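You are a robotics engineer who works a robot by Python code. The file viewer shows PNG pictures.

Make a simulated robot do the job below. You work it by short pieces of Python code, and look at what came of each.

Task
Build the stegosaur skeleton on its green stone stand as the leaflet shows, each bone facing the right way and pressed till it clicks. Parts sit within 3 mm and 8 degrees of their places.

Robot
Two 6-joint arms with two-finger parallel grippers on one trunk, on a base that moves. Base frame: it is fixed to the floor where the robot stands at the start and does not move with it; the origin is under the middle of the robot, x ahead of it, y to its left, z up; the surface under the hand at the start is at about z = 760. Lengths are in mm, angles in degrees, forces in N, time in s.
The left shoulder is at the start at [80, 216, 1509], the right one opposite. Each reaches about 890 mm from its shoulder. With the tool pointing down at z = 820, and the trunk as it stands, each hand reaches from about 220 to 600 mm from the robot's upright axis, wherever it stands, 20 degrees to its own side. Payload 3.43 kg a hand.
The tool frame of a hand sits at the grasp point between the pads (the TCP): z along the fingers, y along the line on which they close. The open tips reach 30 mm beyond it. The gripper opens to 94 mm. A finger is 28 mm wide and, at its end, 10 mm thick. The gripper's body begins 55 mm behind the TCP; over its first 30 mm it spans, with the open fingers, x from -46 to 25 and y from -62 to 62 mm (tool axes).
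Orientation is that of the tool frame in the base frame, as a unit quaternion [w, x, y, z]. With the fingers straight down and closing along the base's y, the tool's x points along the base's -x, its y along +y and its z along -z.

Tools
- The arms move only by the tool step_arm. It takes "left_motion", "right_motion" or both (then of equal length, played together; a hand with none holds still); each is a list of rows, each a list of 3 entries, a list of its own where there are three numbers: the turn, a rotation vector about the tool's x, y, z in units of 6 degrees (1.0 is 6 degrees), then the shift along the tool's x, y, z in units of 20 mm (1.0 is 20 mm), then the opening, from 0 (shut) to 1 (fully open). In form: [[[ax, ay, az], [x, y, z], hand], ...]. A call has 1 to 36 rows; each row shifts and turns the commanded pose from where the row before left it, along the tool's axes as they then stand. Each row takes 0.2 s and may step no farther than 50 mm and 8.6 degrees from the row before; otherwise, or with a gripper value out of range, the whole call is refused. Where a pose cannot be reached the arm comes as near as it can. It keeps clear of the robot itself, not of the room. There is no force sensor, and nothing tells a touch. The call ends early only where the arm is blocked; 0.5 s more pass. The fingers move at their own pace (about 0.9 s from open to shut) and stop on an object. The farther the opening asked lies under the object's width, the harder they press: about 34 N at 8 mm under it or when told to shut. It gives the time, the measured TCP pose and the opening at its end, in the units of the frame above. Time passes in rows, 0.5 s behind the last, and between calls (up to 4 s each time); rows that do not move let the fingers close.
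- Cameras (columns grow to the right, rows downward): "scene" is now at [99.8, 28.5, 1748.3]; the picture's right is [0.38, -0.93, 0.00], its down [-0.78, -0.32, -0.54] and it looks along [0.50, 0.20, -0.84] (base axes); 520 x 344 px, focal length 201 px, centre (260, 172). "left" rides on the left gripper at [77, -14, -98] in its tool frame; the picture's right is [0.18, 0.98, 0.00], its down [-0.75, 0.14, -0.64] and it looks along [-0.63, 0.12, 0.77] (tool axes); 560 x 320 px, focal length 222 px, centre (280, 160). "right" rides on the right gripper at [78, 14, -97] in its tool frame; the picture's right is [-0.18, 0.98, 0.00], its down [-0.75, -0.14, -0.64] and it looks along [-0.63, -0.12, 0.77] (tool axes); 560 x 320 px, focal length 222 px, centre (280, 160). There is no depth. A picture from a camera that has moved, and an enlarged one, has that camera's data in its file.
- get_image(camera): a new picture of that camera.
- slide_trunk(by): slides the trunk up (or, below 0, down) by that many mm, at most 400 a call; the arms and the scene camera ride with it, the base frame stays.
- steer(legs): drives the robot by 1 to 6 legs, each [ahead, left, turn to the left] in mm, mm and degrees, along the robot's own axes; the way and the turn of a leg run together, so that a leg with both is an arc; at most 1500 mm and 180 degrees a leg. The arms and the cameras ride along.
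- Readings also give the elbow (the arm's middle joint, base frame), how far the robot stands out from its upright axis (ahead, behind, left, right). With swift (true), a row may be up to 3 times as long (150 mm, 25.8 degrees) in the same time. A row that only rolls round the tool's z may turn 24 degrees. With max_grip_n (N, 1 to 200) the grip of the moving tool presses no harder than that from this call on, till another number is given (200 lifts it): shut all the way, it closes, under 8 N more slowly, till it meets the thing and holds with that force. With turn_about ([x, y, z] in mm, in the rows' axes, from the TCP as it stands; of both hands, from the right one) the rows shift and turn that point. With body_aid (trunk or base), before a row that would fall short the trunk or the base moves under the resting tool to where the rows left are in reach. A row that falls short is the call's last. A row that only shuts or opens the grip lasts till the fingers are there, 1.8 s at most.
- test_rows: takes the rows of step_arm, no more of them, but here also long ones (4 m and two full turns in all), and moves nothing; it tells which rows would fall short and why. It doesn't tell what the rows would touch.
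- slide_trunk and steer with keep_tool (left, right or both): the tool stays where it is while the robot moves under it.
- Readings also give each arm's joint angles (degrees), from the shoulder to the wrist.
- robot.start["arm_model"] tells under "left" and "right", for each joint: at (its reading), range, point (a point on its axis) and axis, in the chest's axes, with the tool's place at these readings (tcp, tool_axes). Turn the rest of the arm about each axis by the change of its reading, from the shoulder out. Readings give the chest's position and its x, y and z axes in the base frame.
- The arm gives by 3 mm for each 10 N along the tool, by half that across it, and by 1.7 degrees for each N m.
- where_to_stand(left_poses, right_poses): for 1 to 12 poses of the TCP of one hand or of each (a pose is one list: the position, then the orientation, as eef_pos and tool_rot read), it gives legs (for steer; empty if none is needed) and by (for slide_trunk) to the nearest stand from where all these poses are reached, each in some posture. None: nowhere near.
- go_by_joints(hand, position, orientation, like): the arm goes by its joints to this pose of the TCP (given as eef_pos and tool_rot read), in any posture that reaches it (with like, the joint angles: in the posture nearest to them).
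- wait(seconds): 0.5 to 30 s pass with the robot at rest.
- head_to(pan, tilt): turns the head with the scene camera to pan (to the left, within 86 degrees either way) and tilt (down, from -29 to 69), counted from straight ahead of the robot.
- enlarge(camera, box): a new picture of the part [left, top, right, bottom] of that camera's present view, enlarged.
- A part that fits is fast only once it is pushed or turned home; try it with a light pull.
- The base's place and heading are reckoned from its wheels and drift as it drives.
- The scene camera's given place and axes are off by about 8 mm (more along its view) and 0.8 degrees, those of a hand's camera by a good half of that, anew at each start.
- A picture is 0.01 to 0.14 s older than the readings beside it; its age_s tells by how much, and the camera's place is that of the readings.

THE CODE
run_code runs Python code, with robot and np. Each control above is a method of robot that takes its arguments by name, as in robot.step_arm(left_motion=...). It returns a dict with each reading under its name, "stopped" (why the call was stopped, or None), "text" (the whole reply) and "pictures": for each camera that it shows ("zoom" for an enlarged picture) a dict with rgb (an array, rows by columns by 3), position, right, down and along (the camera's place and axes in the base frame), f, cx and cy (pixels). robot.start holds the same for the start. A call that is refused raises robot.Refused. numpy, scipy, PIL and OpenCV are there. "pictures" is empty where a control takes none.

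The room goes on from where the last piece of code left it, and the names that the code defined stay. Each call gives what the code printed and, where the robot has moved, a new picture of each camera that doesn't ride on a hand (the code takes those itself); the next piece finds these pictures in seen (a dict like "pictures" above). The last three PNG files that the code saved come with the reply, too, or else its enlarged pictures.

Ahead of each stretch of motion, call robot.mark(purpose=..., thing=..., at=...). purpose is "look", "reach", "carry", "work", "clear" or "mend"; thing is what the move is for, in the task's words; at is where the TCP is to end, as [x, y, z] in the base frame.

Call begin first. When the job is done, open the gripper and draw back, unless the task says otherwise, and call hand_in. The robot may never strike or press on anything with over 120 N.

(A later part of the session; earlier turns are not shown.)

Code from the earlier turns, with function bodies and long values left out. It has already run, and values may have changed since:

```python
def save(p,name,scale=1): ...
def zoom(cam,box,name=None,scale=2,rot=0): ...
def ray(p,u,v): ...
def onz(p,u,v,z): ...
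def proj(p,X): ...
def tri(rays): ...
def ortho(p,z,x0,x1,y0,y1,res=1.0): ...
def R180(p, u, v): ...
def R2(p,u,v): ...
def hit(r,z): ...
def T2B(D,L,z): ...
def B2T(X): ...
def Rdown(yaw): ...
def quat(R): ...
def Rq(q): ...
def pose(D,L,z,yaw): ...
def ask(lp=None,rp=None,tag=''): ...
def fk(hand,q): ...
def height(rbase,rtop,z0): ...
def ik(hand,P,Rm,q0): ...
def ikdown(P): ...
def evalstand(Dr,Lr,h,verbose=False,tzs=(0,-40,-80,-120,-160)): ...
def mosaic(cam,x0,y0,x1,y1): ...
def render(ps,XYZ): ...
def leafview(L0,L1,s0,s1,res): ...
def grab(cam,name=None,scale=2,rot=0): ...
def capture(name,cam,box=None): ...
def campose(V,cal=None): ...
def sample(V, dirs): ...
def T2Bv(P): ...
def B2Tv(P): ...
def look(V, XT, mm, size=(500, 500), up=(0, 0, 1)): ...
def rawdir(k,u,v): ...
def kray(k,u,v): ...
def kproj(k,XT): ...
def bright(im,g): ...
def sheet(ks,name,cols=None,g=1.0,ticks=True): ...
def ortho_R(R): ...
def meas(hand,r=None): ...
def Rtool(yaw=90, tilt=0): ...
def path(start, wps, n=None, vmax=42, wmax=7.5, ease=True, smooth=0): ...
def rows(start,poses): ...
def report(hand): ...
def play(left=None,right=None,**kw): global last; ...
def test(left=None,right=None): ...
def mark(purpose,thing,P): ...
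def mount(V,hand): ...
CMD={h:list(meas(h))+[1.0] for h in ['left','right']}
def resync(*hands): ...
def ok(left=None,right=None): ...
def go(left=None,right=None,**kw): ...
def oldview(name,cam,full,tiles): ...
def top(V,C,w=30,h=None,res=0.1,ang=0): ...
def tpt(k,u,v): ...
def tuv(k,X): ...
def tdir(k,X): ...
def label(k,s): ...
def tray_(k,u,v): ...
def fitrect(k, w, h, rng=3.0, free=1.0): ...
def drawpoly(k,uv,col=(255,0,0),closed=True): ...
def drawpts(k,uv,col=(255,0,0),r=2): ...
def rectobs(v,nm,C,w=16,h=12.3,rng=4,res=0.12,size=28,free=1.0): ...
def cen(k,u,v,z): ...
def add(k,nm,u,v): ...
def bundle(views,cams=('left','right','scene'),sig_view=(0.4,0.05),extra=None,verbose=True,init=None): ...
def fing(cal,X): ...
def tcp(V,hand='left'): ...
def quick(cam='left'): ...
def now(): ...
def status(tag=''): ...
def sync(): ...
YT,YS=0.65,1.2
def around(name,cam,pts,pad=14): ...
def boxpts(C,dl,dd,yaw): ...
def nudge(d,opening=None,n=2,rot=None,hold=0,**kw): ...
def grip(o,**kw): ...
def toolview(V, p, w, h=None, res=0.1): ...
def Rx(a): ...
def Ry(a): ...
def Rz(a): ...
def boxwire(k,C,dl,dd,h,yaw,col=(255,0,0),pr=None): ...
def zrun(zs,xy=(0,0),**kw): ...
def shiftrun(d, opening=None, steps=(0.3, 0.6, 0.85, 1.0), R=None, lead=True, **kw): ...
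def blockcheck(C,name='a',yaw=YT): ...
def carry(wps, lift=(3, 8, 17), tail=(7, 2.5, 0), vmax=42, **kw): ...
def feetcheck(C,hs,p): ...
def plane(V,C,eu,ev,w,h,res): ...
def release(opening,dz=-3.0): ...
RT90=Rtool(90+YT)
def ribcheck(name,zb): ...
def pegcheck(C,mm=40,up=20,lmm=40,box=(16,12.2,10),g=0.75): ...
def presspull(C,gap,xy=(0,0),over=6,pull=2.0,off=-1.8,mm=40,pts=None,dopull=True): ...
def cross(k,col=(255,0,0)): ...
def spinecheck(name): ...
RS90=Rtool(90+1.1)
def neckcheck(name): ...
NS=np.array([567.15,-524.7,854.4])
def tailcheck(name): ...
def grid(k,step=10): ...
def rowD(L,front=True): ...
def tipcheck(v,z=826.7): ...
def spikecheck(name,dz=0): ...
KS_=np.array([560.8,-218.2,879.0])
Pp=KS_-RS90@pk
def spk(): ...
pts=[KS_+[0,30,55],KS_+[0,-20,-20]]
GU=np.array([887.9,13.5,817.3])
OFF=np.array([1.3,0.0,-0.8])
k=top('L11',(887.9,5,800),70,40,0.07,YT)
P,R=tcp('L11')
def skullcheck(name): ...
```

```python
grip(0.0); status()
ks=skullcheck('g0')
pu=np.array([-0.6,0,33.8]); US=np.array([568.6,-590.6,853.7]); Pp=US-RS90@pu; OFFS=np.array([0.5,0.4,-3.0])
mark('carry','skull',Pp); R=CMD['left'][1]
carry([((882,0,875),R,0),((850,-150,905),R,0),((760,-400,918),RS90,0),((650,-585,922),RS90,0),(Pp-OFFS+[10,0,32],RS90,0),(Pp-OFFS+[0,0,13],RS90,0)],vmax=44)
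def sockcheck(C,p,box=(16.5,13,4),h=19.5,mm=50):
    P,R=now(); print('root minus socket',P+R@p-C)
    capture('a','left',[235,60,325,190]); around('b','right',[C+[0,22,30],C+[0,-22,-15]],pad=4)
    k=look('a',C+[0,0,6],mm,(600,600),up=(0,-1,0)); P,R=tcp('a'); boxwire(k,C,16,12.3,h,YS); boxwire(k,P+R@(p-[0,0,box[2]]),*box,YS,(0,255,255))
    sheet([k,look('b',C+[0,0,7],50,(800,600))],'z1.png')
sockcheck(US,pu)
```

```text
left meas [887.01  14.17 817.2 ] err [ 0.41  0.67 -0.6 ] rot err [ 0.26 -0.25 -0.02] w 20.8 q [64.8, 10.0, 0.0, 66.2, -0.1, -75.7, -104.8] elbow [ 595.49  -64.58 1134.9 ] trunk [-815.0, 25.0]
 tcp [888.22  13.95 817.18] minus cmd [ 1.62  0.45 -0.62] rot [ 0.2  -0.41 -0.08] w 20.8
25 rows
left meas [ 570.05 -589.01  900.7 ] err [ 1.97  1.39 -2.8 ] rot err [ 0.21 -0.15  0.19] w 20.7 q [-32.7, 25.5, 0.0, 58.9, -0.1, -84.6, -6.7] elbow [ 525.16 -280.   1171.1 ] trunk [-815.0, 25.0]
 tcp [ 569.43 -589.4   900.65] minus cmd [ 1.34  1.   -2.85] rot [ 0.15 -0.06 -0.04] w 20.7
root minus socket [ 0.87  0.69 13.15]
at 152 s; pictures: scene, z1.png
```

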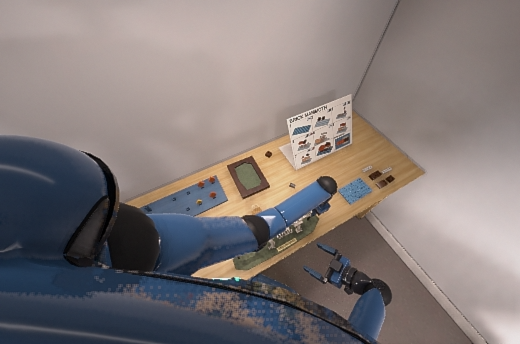

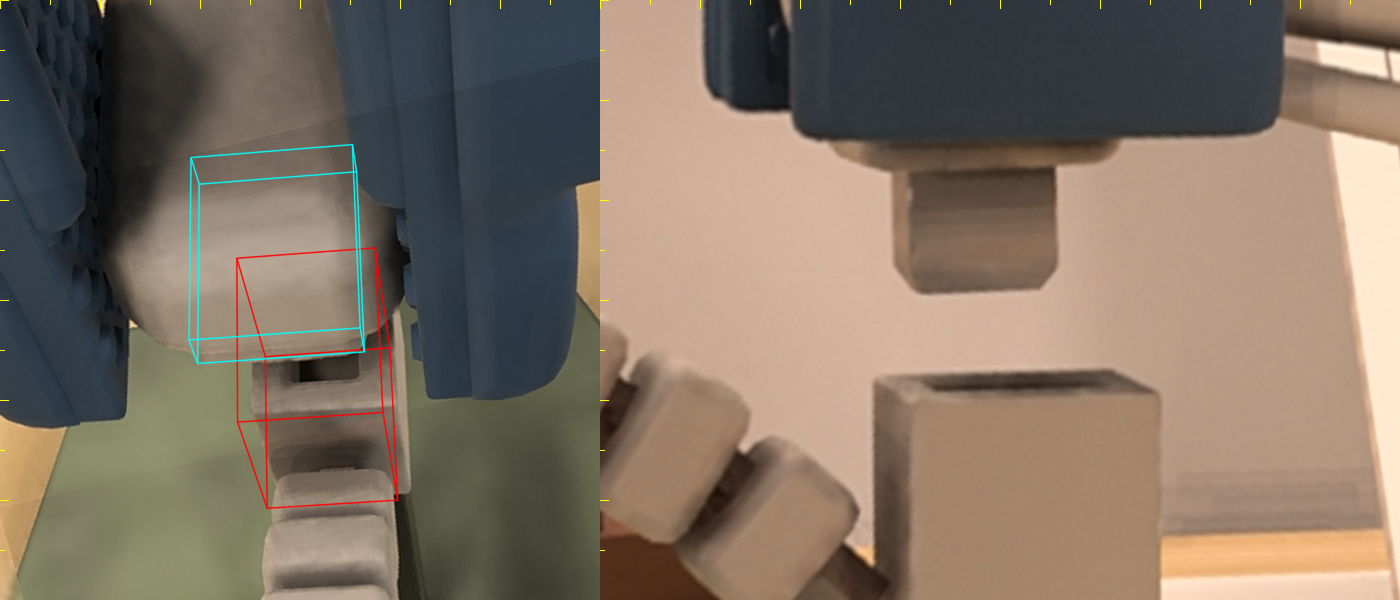

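```python
mark('carry','skull',Pp)
nudge((-1.7,-1.9,-3.0)); sockcheck(US,pu)
```

```text
left meas [ 567.27 -591.93  898.8 ] err [ 0.88  0.37 -1.7 ] rot err [ 0.21 -0.15  0.19] w 20.7 q [-33.0, 26.1, 0.0, 57.7, -0.1, -83.9, -6.4] elbow [ 524.61 -284.94 1173.5 ] trunk [-815.0, 25.0]
 tcp [ 566.67 -592.72  898.65] minus cmd [ 0.28 -0.42 -1.85] rot [ 0.07 -0.07  0.03] w 20.7
root minus socket [-1.88 -2.68 11.15]
at 153 s; pictures: scene, z1.png
```

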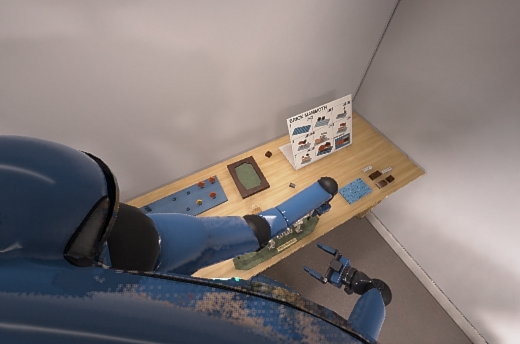

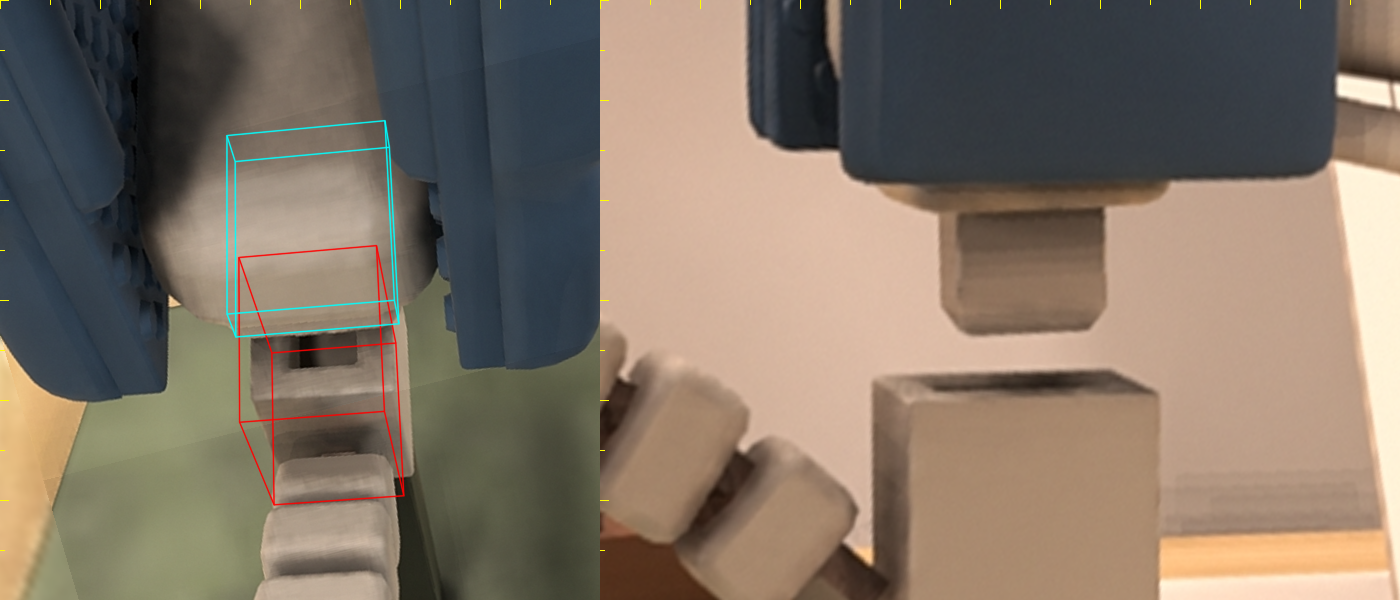

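```python
mark('work','skull',Pp)
sheet(presspull(US,11.0,xy=(0.6,0.1),over=6.5,pull=2.4,off=-2.1,mm=44),'z1.png')
```

```text
left meas [ 566.41 -591.92  885.9 ] err [-0.58  0.28  2.9 ] rot err [ 0.41 -0.05  0.04] w 20.7 q [-32.9, 27.4, 0.0, 53.0, -0.1, -81.0, -6.5] elbow [ 525.9  -289.75 1180.4 ] trunk [-815.0, 25.0]
 tcp [ 568.41 -591.17  885.5 ] minus cmd [1.42 1.03 2.5 ] rot [ 0.42 -0.11 -0.  ] w 20.7
pull by 7.200387863677406
left meas [ 566.67 -591.73  886.4 ] err [-0.32  0.47 -3.8 ] rot err [0.36 0.06 0.04] w 20.7 q [-32.9, 26.7, 0.0, 54.6, 0.0, -81.7, -6.5] elbow [ 527.02 -289.08 1177.2 ] trunk [-815.0, 25.0]
 tcp [ 568.55 -591.1   886.01] minus cmd [ 1.56  1.1  -4.19] rot [0.38 0.02 0.02] w 20.7
at 155 s; pictures: scene, z1.png
```

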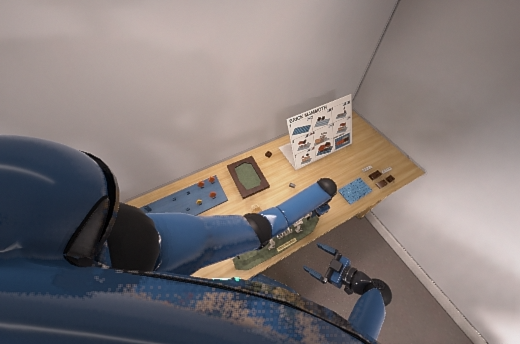

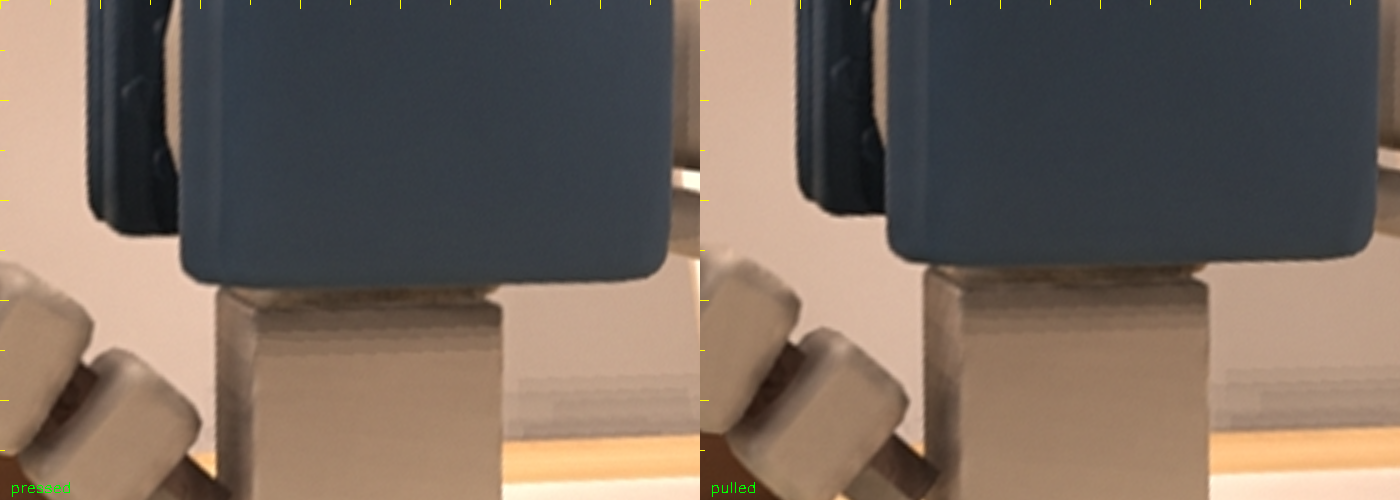

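```python
mark('clear','skull',Pp+[0,0,40])
release(0.44,-2.2)
PL=dict(o1=np.array([890.6,-224.3,825.6]),o2=np.array([977.5,-250.5,825.6]),o3=np.array([976.8,-192.0,825.6]),y=np.array([889.8,-149.1,820.6]))
GP=PL['o1']; P,R,o=CMD['left']
mark('reach','orange plate',GP)
carry([(P+[25,5,36],R,0.44),((720,-500,915),RT90,0.35),((865,-265,900),RT90,0.3),(GP-OFF+[0,0,48],RT90,0.3)],lift=(6,17,28),tail=(6,0))
def platehover(G,name='a'):
    capture(name,'left',[235,30,325,190]); P,R=tcp(name); C=np.array([G[0],G[1],783.6])
    k=look(name,C+[0,0,15],60,(600,700),up=(0,-1,0)); boxwire(k,C,16,12.3,12,YT); boxwire(k,C+[0,0,20.5],37,6,0.01,YT,(0,255,255)); print('tcp minus grasp',P-G); return k
k=platehover(GP)
around('b','right',[NS+[0,15,25],NS+[0,-115,25],NS+[0,-80,-35]],pad=4)
sheet([k,look('b',NS+[0,-45,0],130,(900,700))],'z1.png')
```

```text
left meas [ 569.08 -592.52  885.5 ] err [ 2.09 -0.32 -2.5 ] rot err [ 0.15 -0.05  0.09] w 41.9 q [-32.8, 26.8, 0.0, 54.1, 0.0, -81.1, -6.6] elbow [ 528.07 -287.5  1178.3 ] trunk [-815.0, 25.0]
 tcp [ 567.56 -591.62  884.55] minus cmd [ 0.57  0.58 -3.45] rot [0.2  0.02 0.05] w 41.9
19 rows
left meas [ 889.2  -222.94  875.3 ] err [-0.1   1.36  0.9 ] rot err [ 0.31  0.16 -0.13] w 29.2 q [30.7, 9.3, 0.0, 77.9, -0.3, -87.2, -70.8] elbow [ 590.6  -124.65 1132.3 ] trunk [-815.0, 25.0]
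 tcp [ 889.36 -223.42  874.5 ] minus cmd [0.06 0.88 0.1 ] rot [ 0.25 -0.05 -0.14] w 29.2
tcp minus grasp [-1.24  0.88 48.9 ]
at 160 s; pictures: scene, z1.png
```

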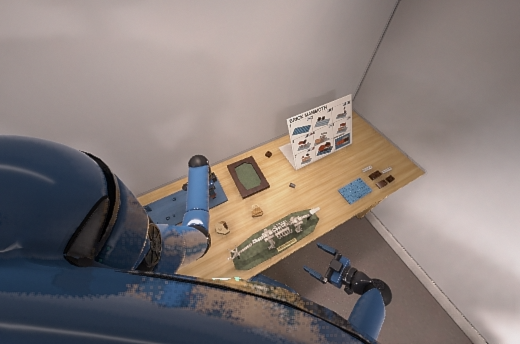

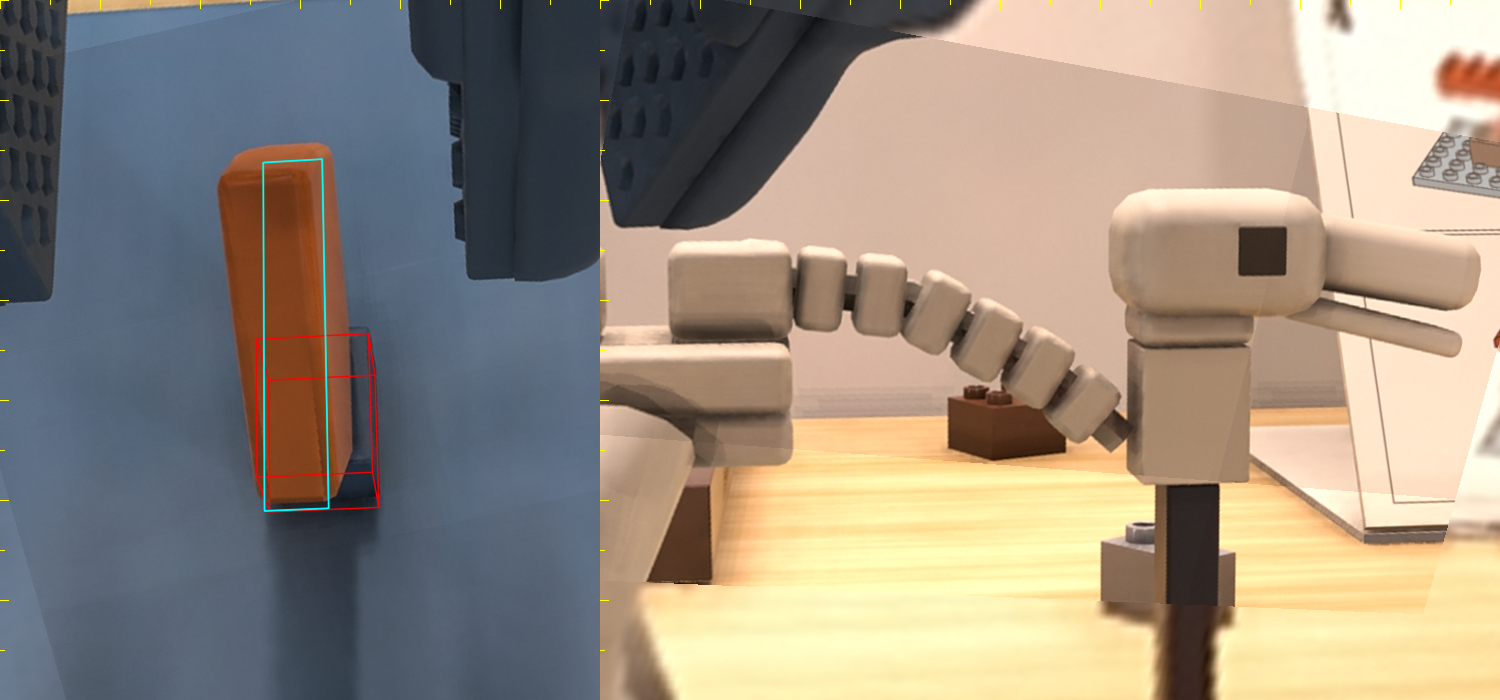

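```python
mark('reach','orange plate',GP)
shiftrun((0.6,-1.3,-48.5),opening=0.19,steps=(0.25,0.55,0.8,0.95,1.0))
def platecheck(name,zw=21.5):
    capture(name,'left',[235,60,325,200]); P,R=tcp(name); around('b','right',[P+[0,25,10],P+[0,-25,-55]],pad=4)
    return [cross(toolview(name,(0,0,zw),30,60,0.1)),cross(toolview(name,(0,0,42),30,60,0.1)),look('b',P+[0,0,-25],80,(600,600))]
sheet(platecheck('a'),'z1.png')
```

```text
left meas [ 892.12 -223.87  824.3 ] err [ 2.22  1.73 -1.6 ] rot err [ 0.05 -0.1  -0.13] w 17.7 q [30.7, 11.7, 0.0, 65.4, -0.2, -76.9, -70.7] elbow [ 603.82 -125.6  1138.7 ] trunk [-815.0, 25.0]
 tcp [ 891.89 -223.06  823.74] minus cmd [ 1.99  2.54 -2.16] rot [ 0.19 -0.25 -0.16] w 17.7
at 162 s; pictures: scene, z1.png
```

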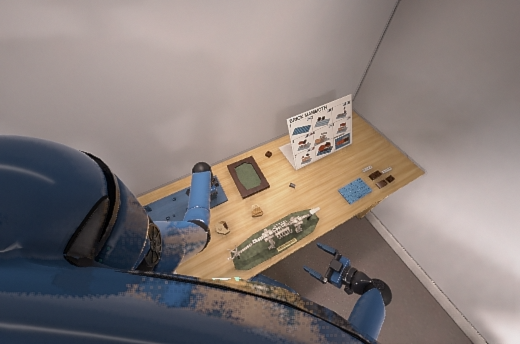

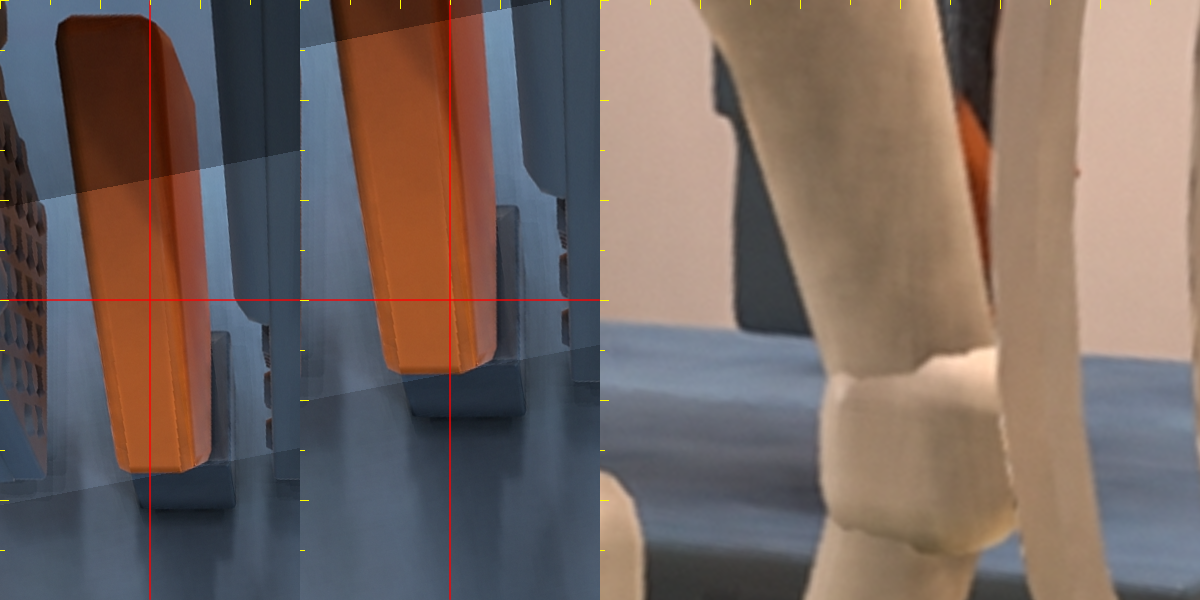

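```python
SP=dict(sp3=np.array([566.0,-474.8,898.5]),sp2=np.array([565.2,-432.8,917.9]),sp1=np.array([564.4,-390.7,921.0]),y=np.array([562.8,-300.6,909.8]))
def closeon(d):
    P,R,o=CMD['left']; P=P+np.array(d,float); go(left=[[P,R,0.15],[P,R,0.0]]); status()
closeon((-0.5,-0.8,0))
ks=platecheck('g0'); sheet(ks[:2],'z2.png')
pp=np.array([-0.4,0,40.4]); C=SP['sp3']; Pp=C-RS90@pp; OFFS=np.array([1.0,0.8,-2.5])
mark('carry','orange plate',Pp); R=CMD['left'][1]
carry([((880,-236,890),R,0),((760,-400,955),RS90,0),((650,-472,972),RS90,0),(Pp-OFFS+[10,0,30],RS90,0),(Pp-OFFS+[0,0,13],RS90,0)],vmax=42)
sockcheck(C,pp,box=(15,8,0.01),h=17)
```

```text
left meas [ 891.07 -224.95  824.6 ] err [ 1.67  1.45 -1.3 ] rot err [ 0.1  -0.2  -0.13] w 10.5 q [30.6, 11.7, 0.0, 65.4, -0.3, -76.9, -70.6] elbow [ 603.82 -125.6  1138.7 ] trunk [-815.0, 25.0]
 tcp [ 891.85 -223.62  823.77] minus cmd [ 2.45  2.78 -2.13] rot [ 0.24 -0.23 -0.18] w 10.5
19 rows
left meas [ 564.92 -474.74  954.9 ] err [-0.08  0.46  0.5 ] rot err [ 0.36 -0.2  -0.06] w 10.5 q [-31.0, 5.4, 0.0, 97.1, -0.2, -102.7, -8.6] elbow [ 510.12 -165.49 1130.2 ] trunk [-815.0, 25.0]
 tcp [ 566.16 -474.08  954.4 ] minus cmd [ 1.16  1.12 -0.  ] rot [ 0.28 -0.14 -0.05] w 10.5
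root minus socket [ 0.26  0.52 15.5 ]
at 167 s; pictures: scene, z2.png, z1.png
```

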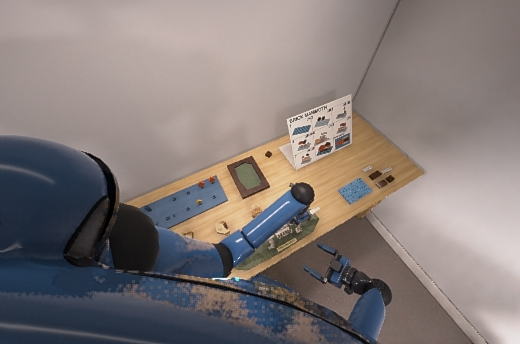

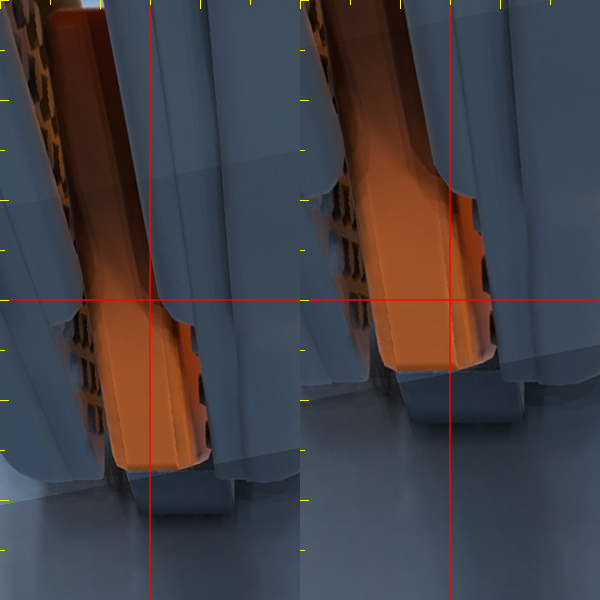

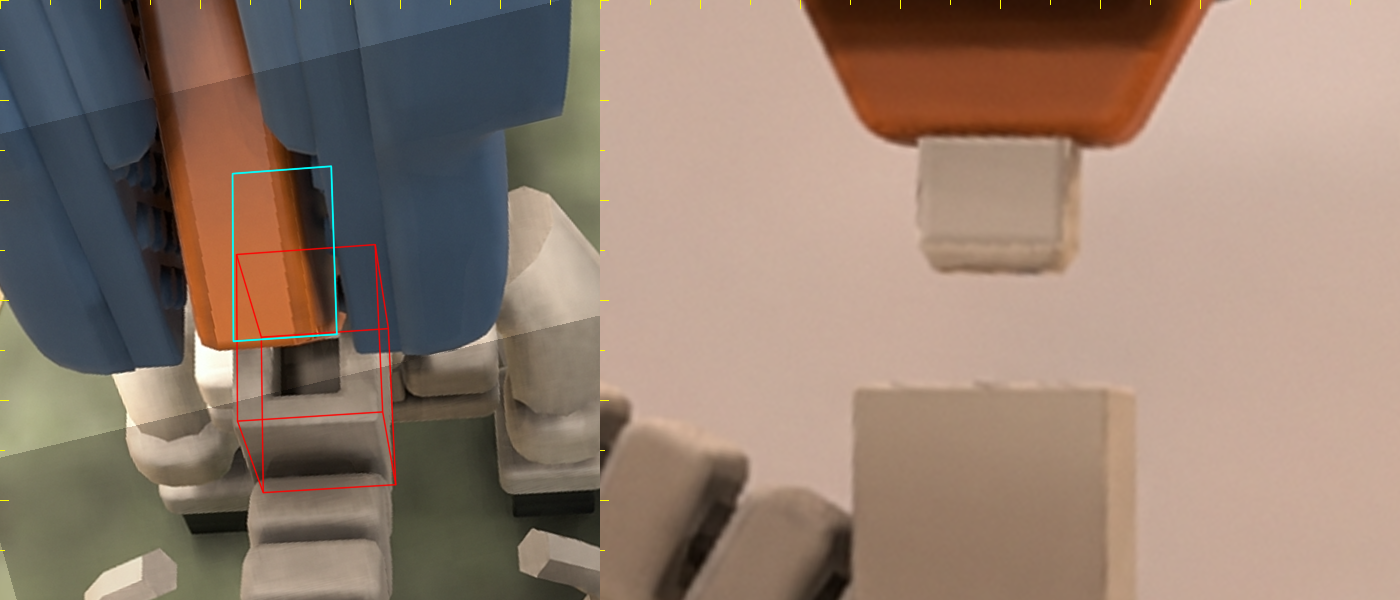

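```python
mark('work','orange plate',Pp)
sheet(presspull(C,15.4,xy=(-0.1,0.2),over=6,pull=2.4,off=-1.6,mm=44),'z1.png')
```

```text
left meas [ 565.65 -473.92  939.9 ] err [0.76 1.08 6.9 ] rot err [-0.46 -0.36 -0.06] w 10.5 q [-31.0, 5.0, 0.0, 94.7, -0.2, -99.3, -8.5] elbow [ 513.42 -162.21 1127.8 ] trunk [-815.0, 25.0]
 tcp [ 566.02 -474.    940.65] minus cmd [1.12 1.   7.65] rot [-0.39 -0.34 -0.05] w 10.5
pull by 11.274000425826557
left meas [ 563.9  -472.75  939.3 ] err [-0.99  2.25 -4.97] rot err [ 0.36 -0.2   0.04] w 10.6 q [-31.1, 4.9, 0.0, 95.2, -0.3, -100.4, -8.4] elbow [ 512.34 -158.8  1125.6 ] trunk [-815.0, 25.0]
 tcp [ 566.31 -472.86  938.67] minus cmd [ 1.41  2.14 -5.61] rot [ 0.23 -0.15 -0.02] w 10.6
at 170 s; pictures: scene, z1.png
```

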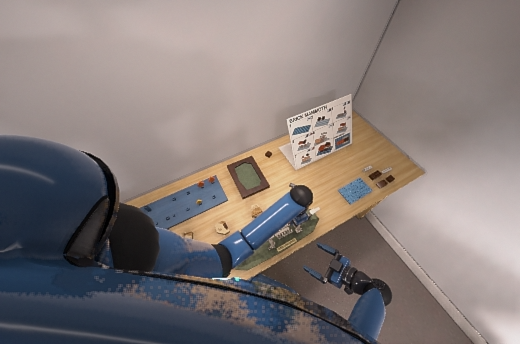

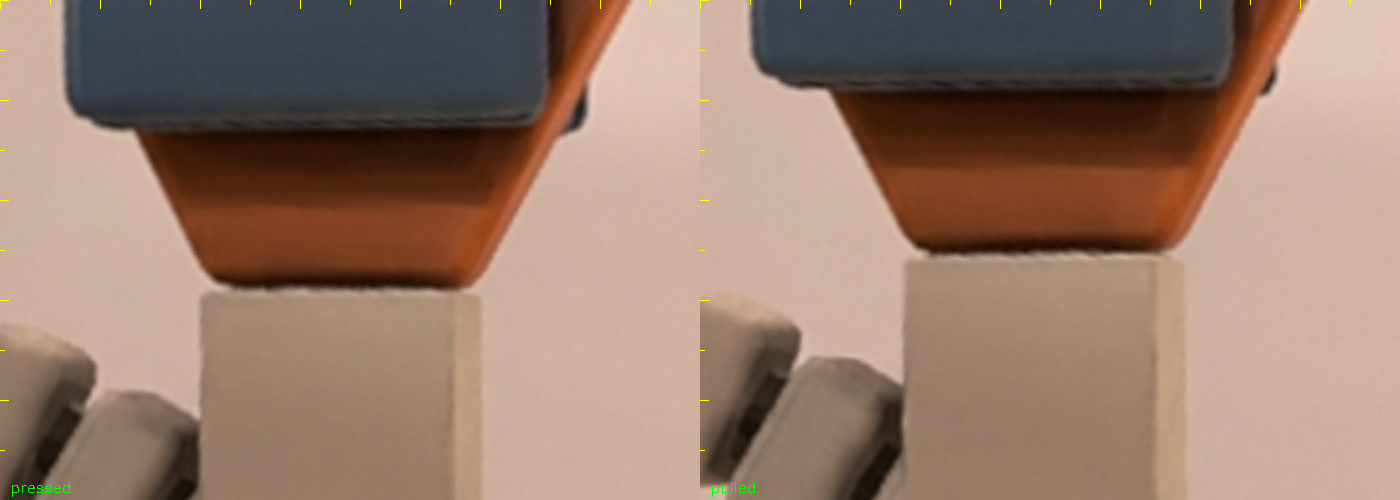

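```python
mark('clear','orange plate',Pp+[0,0,48])
release(0.26,-4.0)
GP=PL['o2']; P,R,o=CMD['left']; OFF=np.array([1.6,0.9,-0.8])
mark('reach','orange plate',GP)
carry([(P+[25,3,50],R,0.28),((720,-420,975),RT90,0.3),((930,-280,905),RT90,0.3),(GP-OFF+[0,0,48],RT90,0.3)],lift=(7,22,38,47),tail=(6,0))
k=platehover(GP)
capture('R8','right',[150,20,440,170])
sheet([k,look('R8',(565,-450,880),200,(900,700))],'z1.png')
```

```text
left meas [ 563.63 -474.29  938.9 ] err [-1.26  0.71 -1.37] rot err [ 0.36 -0.2   0.04] w 24.8 q [-31.1, 5.0, 0.0, 94.7, -0.2, -100.0, -8.4] elbow [ 512.34 -158.8  1125.6 ] trunk [-815.0, 25.0]
 tcp [ 564.2  -472.68  937.65] minus cmd [-0.69  2.32 -2.63] rot [ 0.47 -0.18 -0.  ] w 24.8
19 rows
left meas [ 976.   -250.72  873.  ] err [ 0.1   0.68 -1.4 ] rot err [ 0.21 -0.15 -0.02] w 28.4 q [30.9, 27.0, 0.0, 51.5, -0.3, -78.4, -70.8] elbow [ 687.36 -153.09 1176.2 ] trunk [-815.0, 25.0]
 tcp [ 977.32 -250.42  873.13] minus cmd [ 1.42  0.98 -1.27] rot [ 0.24 -0.13 -0.08] w 28.4
tcp minus grasp [-0.18  0.08 47.53]
at 175 s; pictures: scene, z1.png
```

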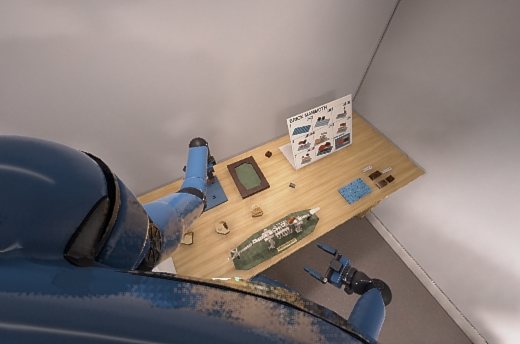

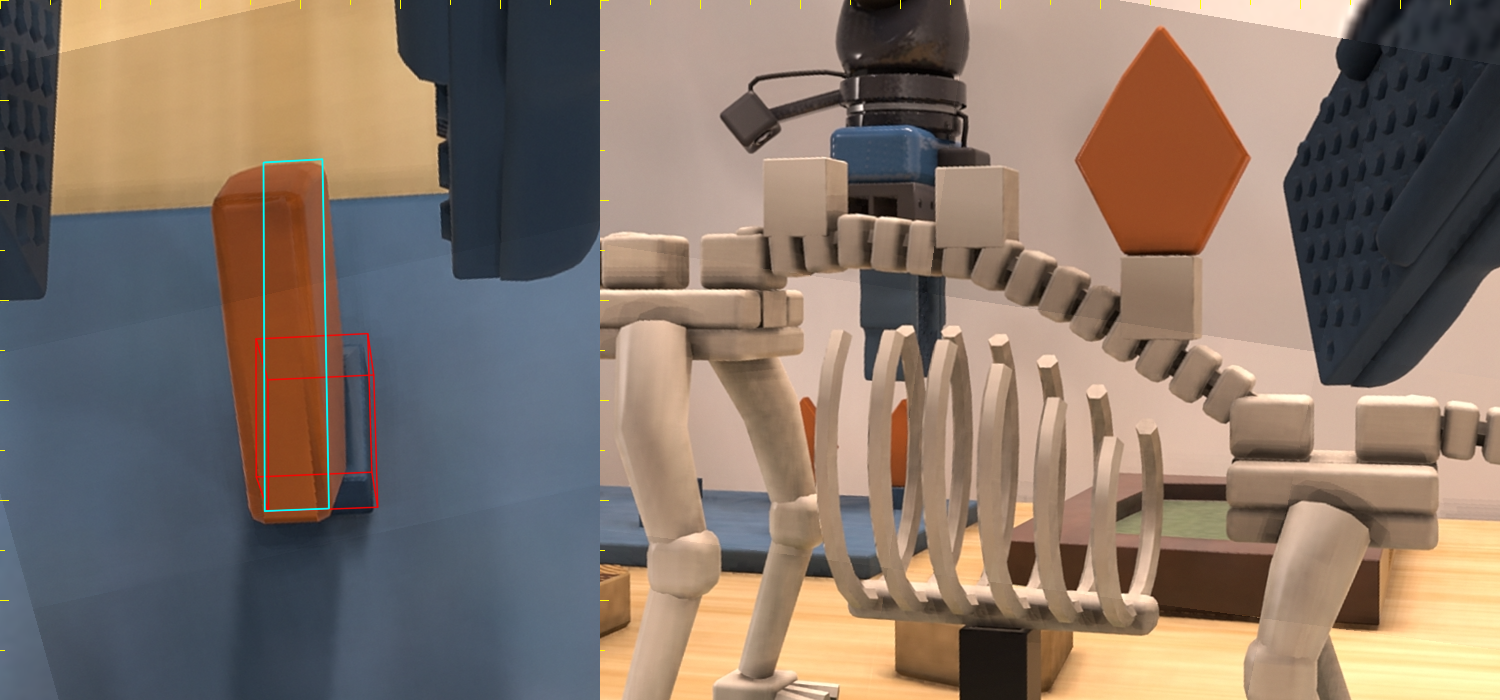

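```python
mark('reach','orange plate',GP)
shiftrun((0.2,0.6,-47.3),opening=0.19,steps=(0.25,0.55,0.8,0.95,1.0))
sheet(platecheck('a'),'z1.png')
```

```text
left meas [ 977.08 -250.28  826.4 ] err [ 0.98  0.52 -0.7 ] rot err [ 0.31 -0.1  -0.02] w 17.5 q [31.0, 34.4, 0.0, 29.0, -0.3, -63.4, -70.9] elbow [ 725.7  -164.66 1209.2 ] trunk [-815.0, 25.0]
 tcp [ 978.24 -250.69  825.62] minus cmd [ 2.14  0.11 -1.48] rot [ 0.25 -0.09 -0.13] w 17.5
at 176 s; pictures: scene, z1.png
```

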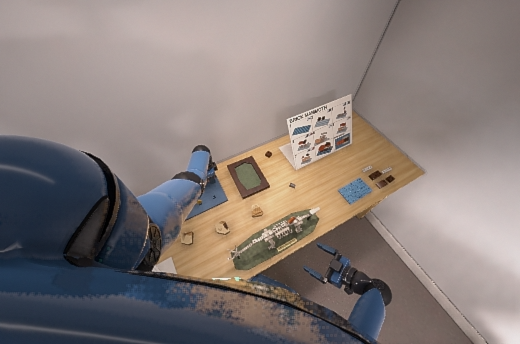

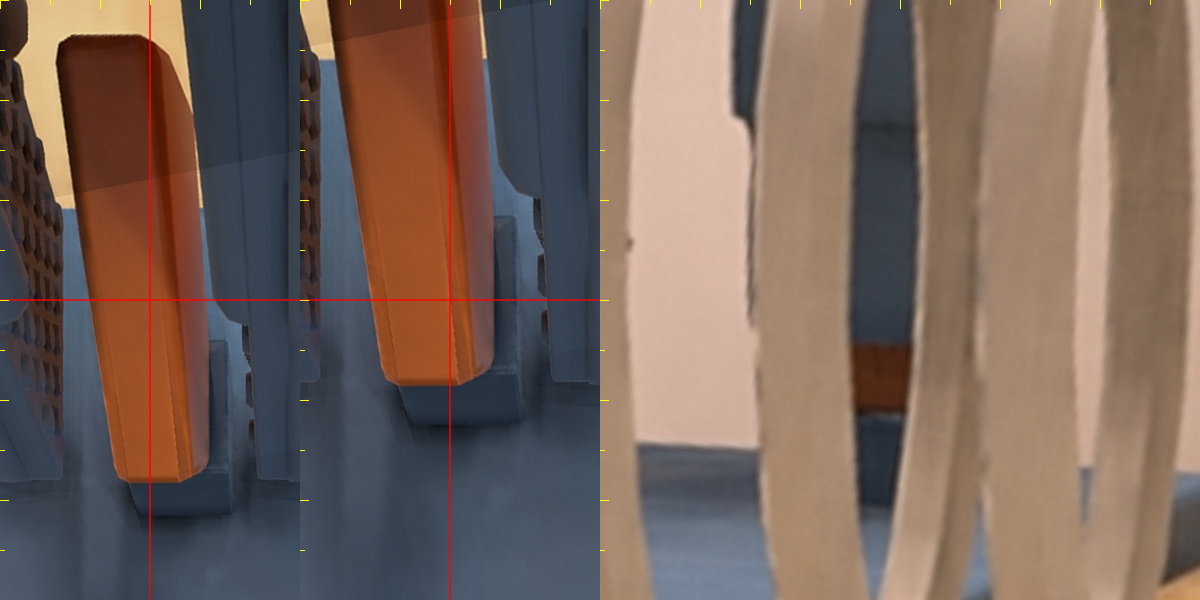

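```python
grip(0.0); status()
pp=np.array([-0.3,0,41.5]); C=SP['sp2']; Pp=C-RS90@pp; OFFS=np.array([0.7,1.0,-1.2])
mark('carry','orange plate',Pp); R=CMD['left'][1]
carry([((960,-262,890),R,0),((790,-370,960),RS90,0),((660,-428,988),RS90,0),(Pp-OFFS+[10,0,28],RS90,0),(Pp-OFFS+[0,0,13],RS90,0)],vmax=42)
sockcheck(C,pp,box=(15,8,0.01),h=17)
```

```text
left meas [ 977.56 -251.13  826.9 ] err [ 1.46 -0.33 -0.2 ] rot err [ 0.31 -0.1  -0.02] w 7.0 q [31.0, 34.5, 0.0, 28.9, -0.3, -63.4, -70.9] elbow [ 723.58 -165.33 1204.7 ] trunk [-815.0, 25.0]
 tcp [ 978.78 -249.53  827.31] minus cmd [2.68 1.27 0.21] rot [ 0.25 -0.06 -0.13] w 7.0
19 rows
left meas [ 564.   -432.27  972.4 ] err [-0.49  1.23 -1.2 ] rot err [-0.05 -0.15 -0.06] w 7.0 q [-30.1, -1.0, 0.0, 107.6, -0.2, -106.6, -9.5] elbow [ 503.02 -118.44 1121.6 ] trunk [-815.0, 25.0]
 tcp [ 564.5  -432.2   970.77] minus cmd [ 0.01  1.3  -2.83] rot [-0.01 -0.11 -0.04] w 7.0
root minus socket [-0.61  0.29 11.37]
at 181 s; pictures: scene, z1.png
```

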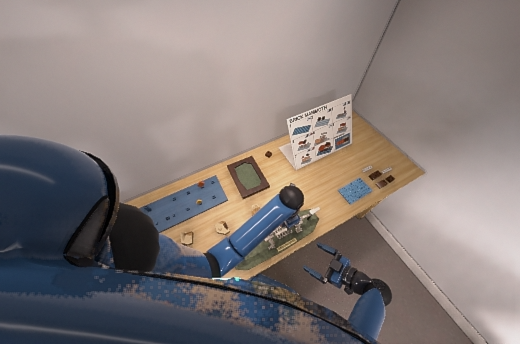

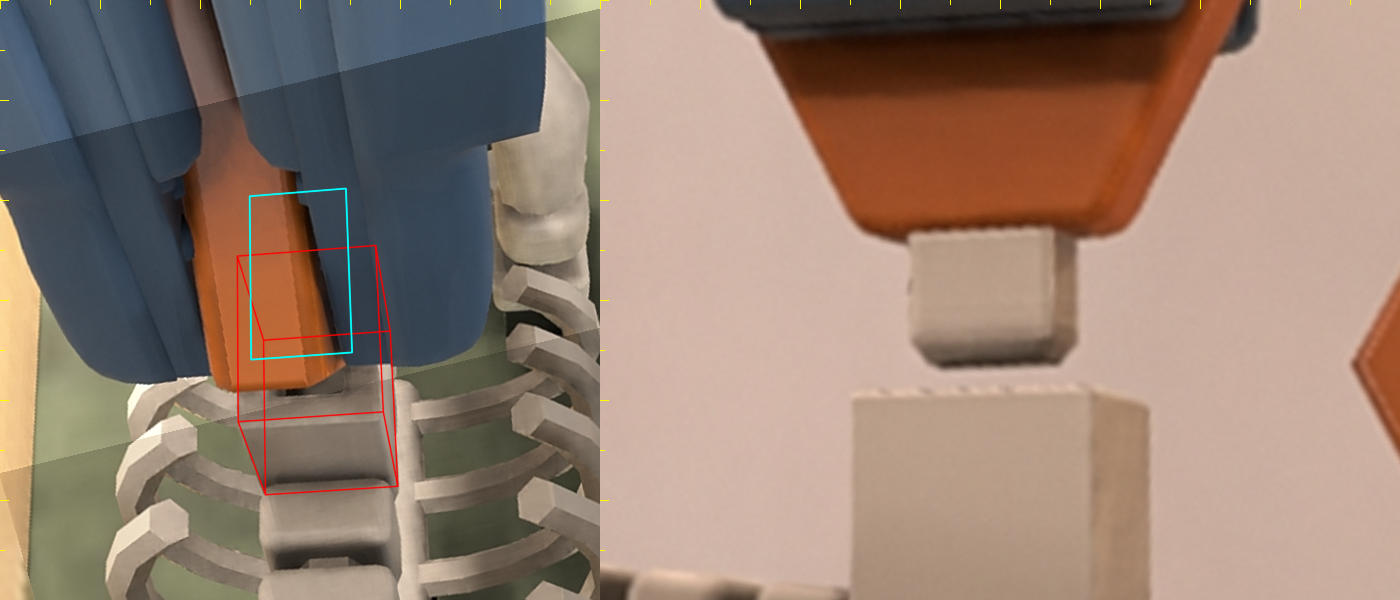

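```python
def presspull2(C,gap,xy=(0,0),over=6.5,pull=2.4,off=-1.8,mm=44):
    seat1=CMD['left'][0][2]-gap
    n=int(np.ceil((gap+over)/3.4)); zrun(list(-np.linspace(0,gap+over,n+1)[1:]),xy=xy); C=np.array(C,float)
    pts=[C+[0,20,18],C+[0,-20,-10],C+[0,20,-10],C+[0,-20,18]]
    around('b','right',pts,pad=4); ks=[label(look('b',C+[0,0,3],mm,(700,500)),'pressed')]
    seat2=(now()[0][2]+meas('left')[0][2])/2-off; dz=(seat1+seat2)/2+pull-CMD['left'][0][2]; print('seat',seat1,seat2,'pull by',dz)
    zrun([dz*0.55,dz]); around('c','right',pts,pad=4); ks.append(label(look('c',C+[0,0,3],mm,(700,500)),'pulled'))
    return ks
mark('work','orange plate',Pp)
sheet(presspull2(C,10.4,xy=(0.4,-0.3),over=7),'z1.png')
```

```text
left meas [ 565.47 -432.98  961.7 ] err [0.57 0.82 5.5 ] rot err [ 0.15 -0.05  0.09] w 7.0 q [-29.8, -0.7, 0.0, 105.4, -0.1, -104.9, -9.7] elbow [ 505.41 -124.44 1121.8 ] trunk [-815.0, 25.0]
 tcp [ 565.3  -432.9   961.74] minus cmd [0.41 0.9  5.54] rot [ 0.1  -0.16 -0.03] w 7.0
seat 963.2 963.5193936797446 pull by 9.559696839872231
left meas [ 565.51 -432.76  961.9 ] err [ 0.61  1.04 -3.86] rot err [ 0.15 -0.05  0.09] w 7.0 q [-29.9, -1.1, 0.0, 106.1, -0.1, -105.1, -9.6] elbow [ 506.09 -123.7  1121.3 ] trunk [-815.0, 25.0]
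 tcp [ 565.37 -432.75  961.93] minus cmd [ 0.48  1.05 -3.83] rot [ 0.09 -0.08 -0.07] w 7.0
at 183 s; pictures: scene, z1.png
```

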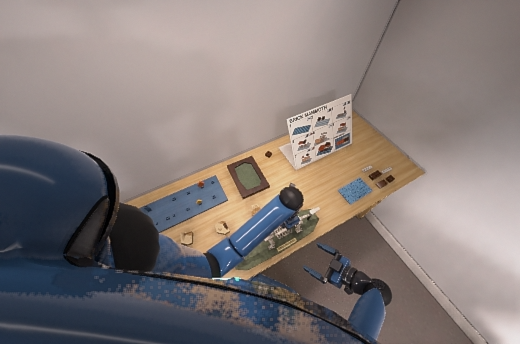

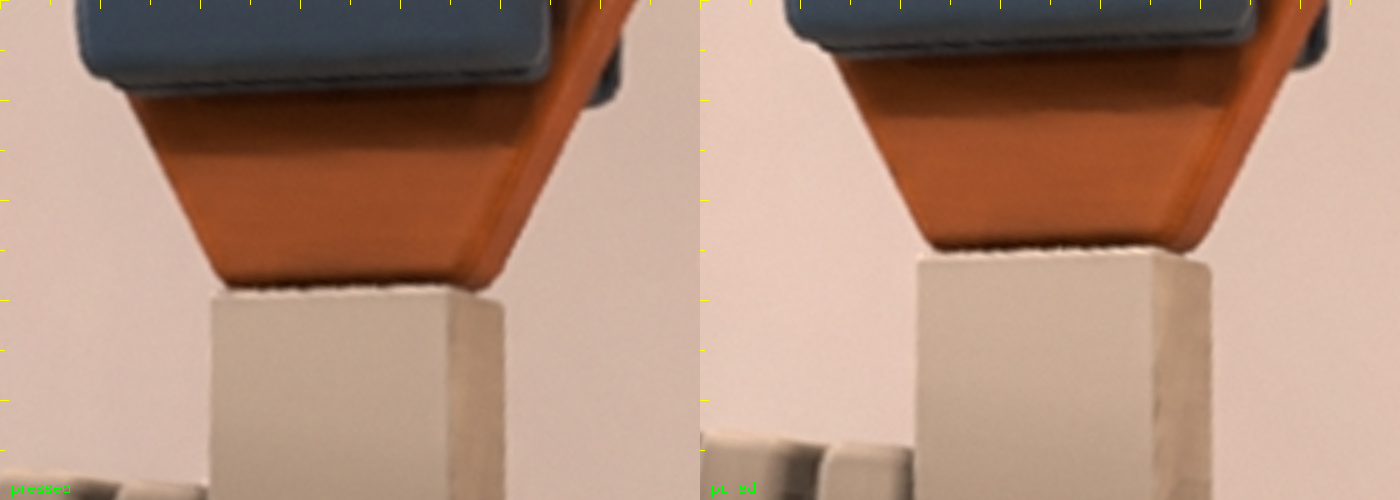

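```python
mark('clear','orange plate',Pp+[0,35,30])
release(0.26,-2.3)
GP=PL['o3']; P,R,o=CMD['left']
mark('reach','orange plate',GP)
pl=[[P+d,R,0.27] for d in np.array([[0,3,5],[-0.3,14,16],[-0.6,30,25],[0,44,30]])]
E=GP-OFF+[0,0,48]
pl+=path(pl[-1],[(P+[40,60,30],R,0.3),((740,-330,965),RT90,0.3),((935,-215,905),RT90,0.3),(E+[0,0,16],RT90,0.3)],vmax=42,smooth=1)+[[E+[0,0,z],RT90,0.3] for z in (6,0)]
go(left=pl); status()
k=platehover(GP)
capture('R8','right',[150,20,440,190])
sheet([k,look('R8',(565,-450,890),200,(900,700))],'z1.png')
```

```text
left meas [ 566.62 -432.59  960.2 ] err [ 1.73  1.21 -3.26] rot err [-0.1  -0.05 -0.06] w 24.1 q [-29.8, -1.0, 0.0, 105.9, -0.1, -104.9, -9.7] elbow [ 506.09 -123.7  1121.3 ] trunk [-815.0, 25.0]
 tcp [ 566.25 -433.85  961.53] minus cmd [ 1.36 -0.05 -1.93] rot [-0.05 -0.13 -0.01] w 24.1
left meas [ 975.34 -192.27  875.  ] err [0.14 0.63 0.6 ] rot err [ 0.21 -0.41  0.03] w 28.2 q [37.6, 23.1, 0.0, 58.0, -0.3, -80.8, -77.5] elbow [ 674.34 -128.15 1164.5 ] trunk [-815.0, 25.0]
 tcp [ 976.53 -191.24  874.03] minus cmd [ 1.33  1.66 -0.37] rot [ 0.3  -0.37 -0.08] w 28.2
tcp minus grasp [-0.27  0.76 48.43]
at 189 s; pictures: scene, z1.png
```

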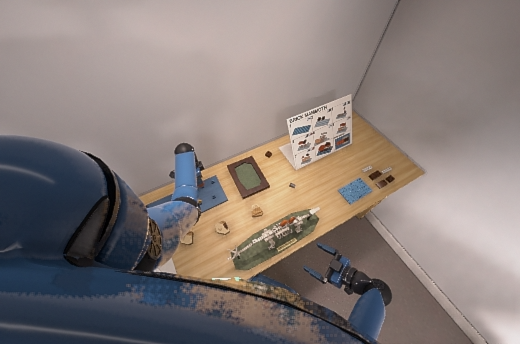

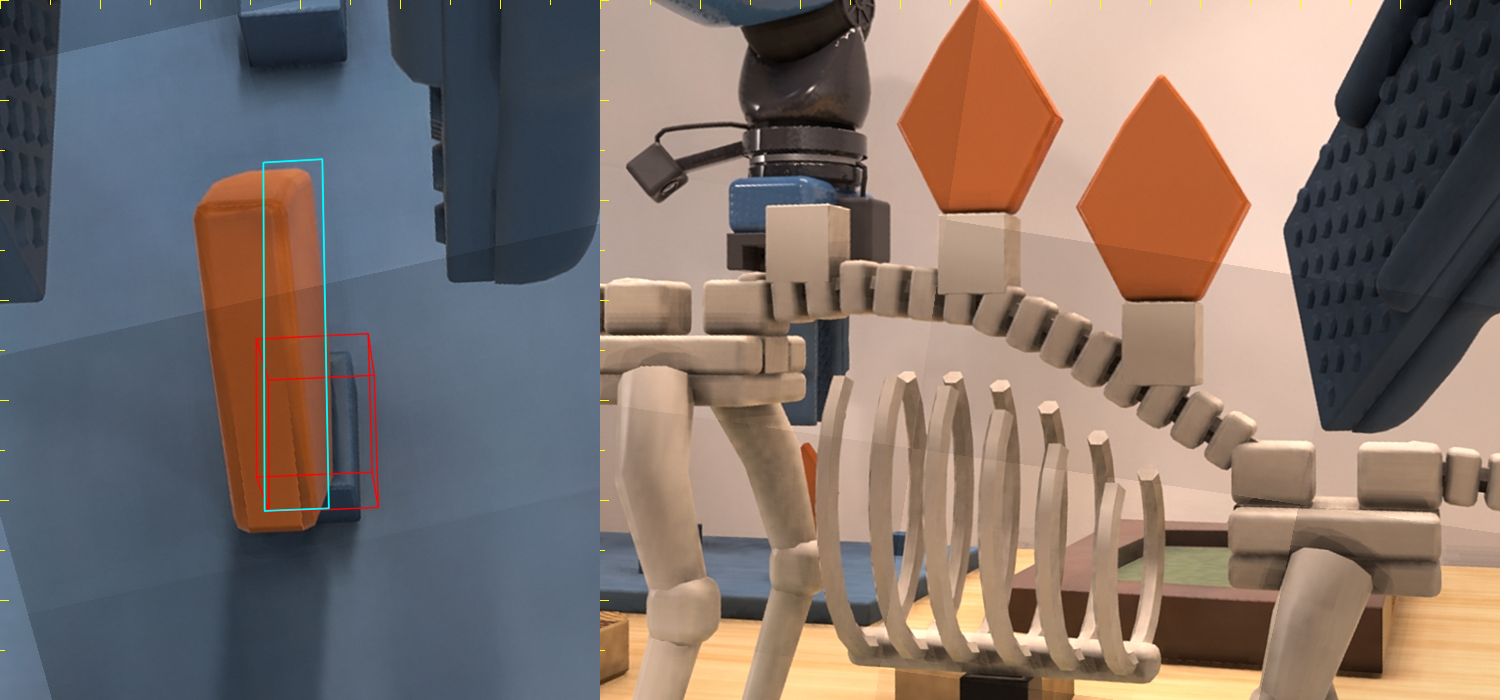

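```python
mark('reach','orange plate',GP)
shiftrun((1.4,0.8,-48.0),opening=0.19,steps=(0.25,0.55,0.8,0.95,1.0))
sheet(platecheck('a'),'z1.png')
```

```text
left meas [ 975.42 -189.47  825.4 ] err [-1.18  2.63 -1.  ] rot err [ 0.26 -0.25  0.03] w 17.9 q [37.6, 27.9, 0.0, 40.7, -0.3, -68.4, -77.6] elbow [ 698.21 -135.74 1179.7 ] trunk [-815.0, 25.0]
 tcp [ 976.31 -190.45  825.54] minus cmd [-0.29  1.65 -0.86] rot [ 0.24 -0.15 -0.09] w 17.9
at 190 s; pictures: scene, z1.png
```

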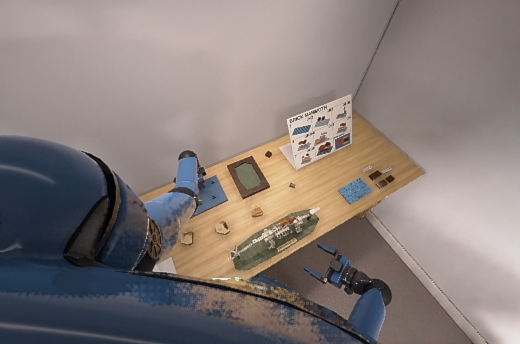

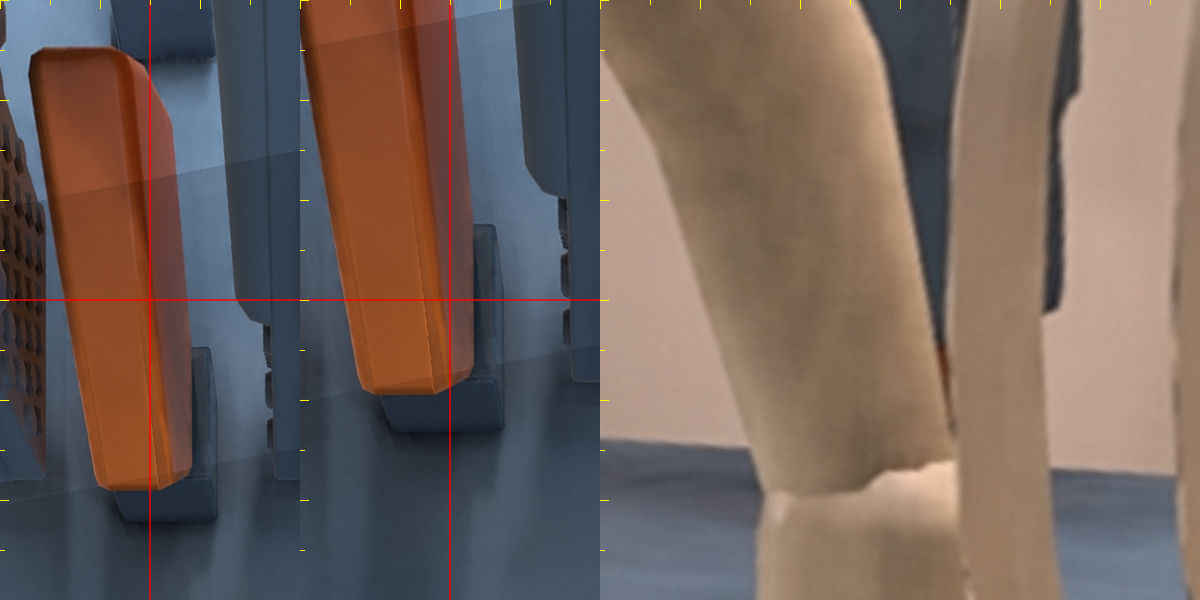

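```python
P,R,o=CMD['left']; P=P+[1.2,0,0]; go(left=[[P,R,0.19],[P,R,0.19],[P,R,0.0]]); status()
ks=platecheck('g0'); sheet(ks[:2],'z2.png')
pp=np.array([0.3,0,42]); C=SP['sp1']; Pp=C-RS90@pp; OFFS=np.array([0.3,1.0,-1.6])
mark('carry','orange plate',Pp); R=CMD['left'][1]
carry([((962,-204,890),R,0),((790,-325,960),RS90,0),((660,-384,988),RS90,0),(Pp-OFFS+[10,0,26],RS90,0),(Pp-OFFS+[0,0,13],RS90,0)],vmax=42)
sockcheck(C,pp,box=(15,8,0.01),h=17)
```

```text
left meas [ 976.74 -192.06  825.9 ] err [-1.06  0.04 -0.5 ] rot err [ 0.1  -0.2  -0.23] w 7.3 q [37.6, 28.2, 0.0, 40.3, -0.3, -68.4, -77.5] elbow [ 700.23 -135.36 1182.8 ] trunk [-815.0, 25.0]
 tcp [ 977.27 -191.99  826.08] minus cmd [-0.53  0.11 -0.32] rot [ 0.22 -0.18 -0.16] w 7.3
20 rows
left meas [ 563.93 -390.67  975.3 ] err [-0.17  1.33 -2.3 ] rot err [ 0.21 -0.15 -0.06] w 7.3 q [-28.8, -7.1, 0.0, 114.6, -0.2, -107.6, -10.7] elbow [ 497.23  -83.55 1119.9 ] trunk [-815.0, 25.0]
 tcp [ 563.28 -391.92  974.22] minus cmd [-0.83  0.08 -3.38] rot [ 0.21 -0.25  0.06] w 7.3
root minus socket [-0.95 -0.77 11.22]
at 196 s; pictures: scene, z2.png, z1.png
```

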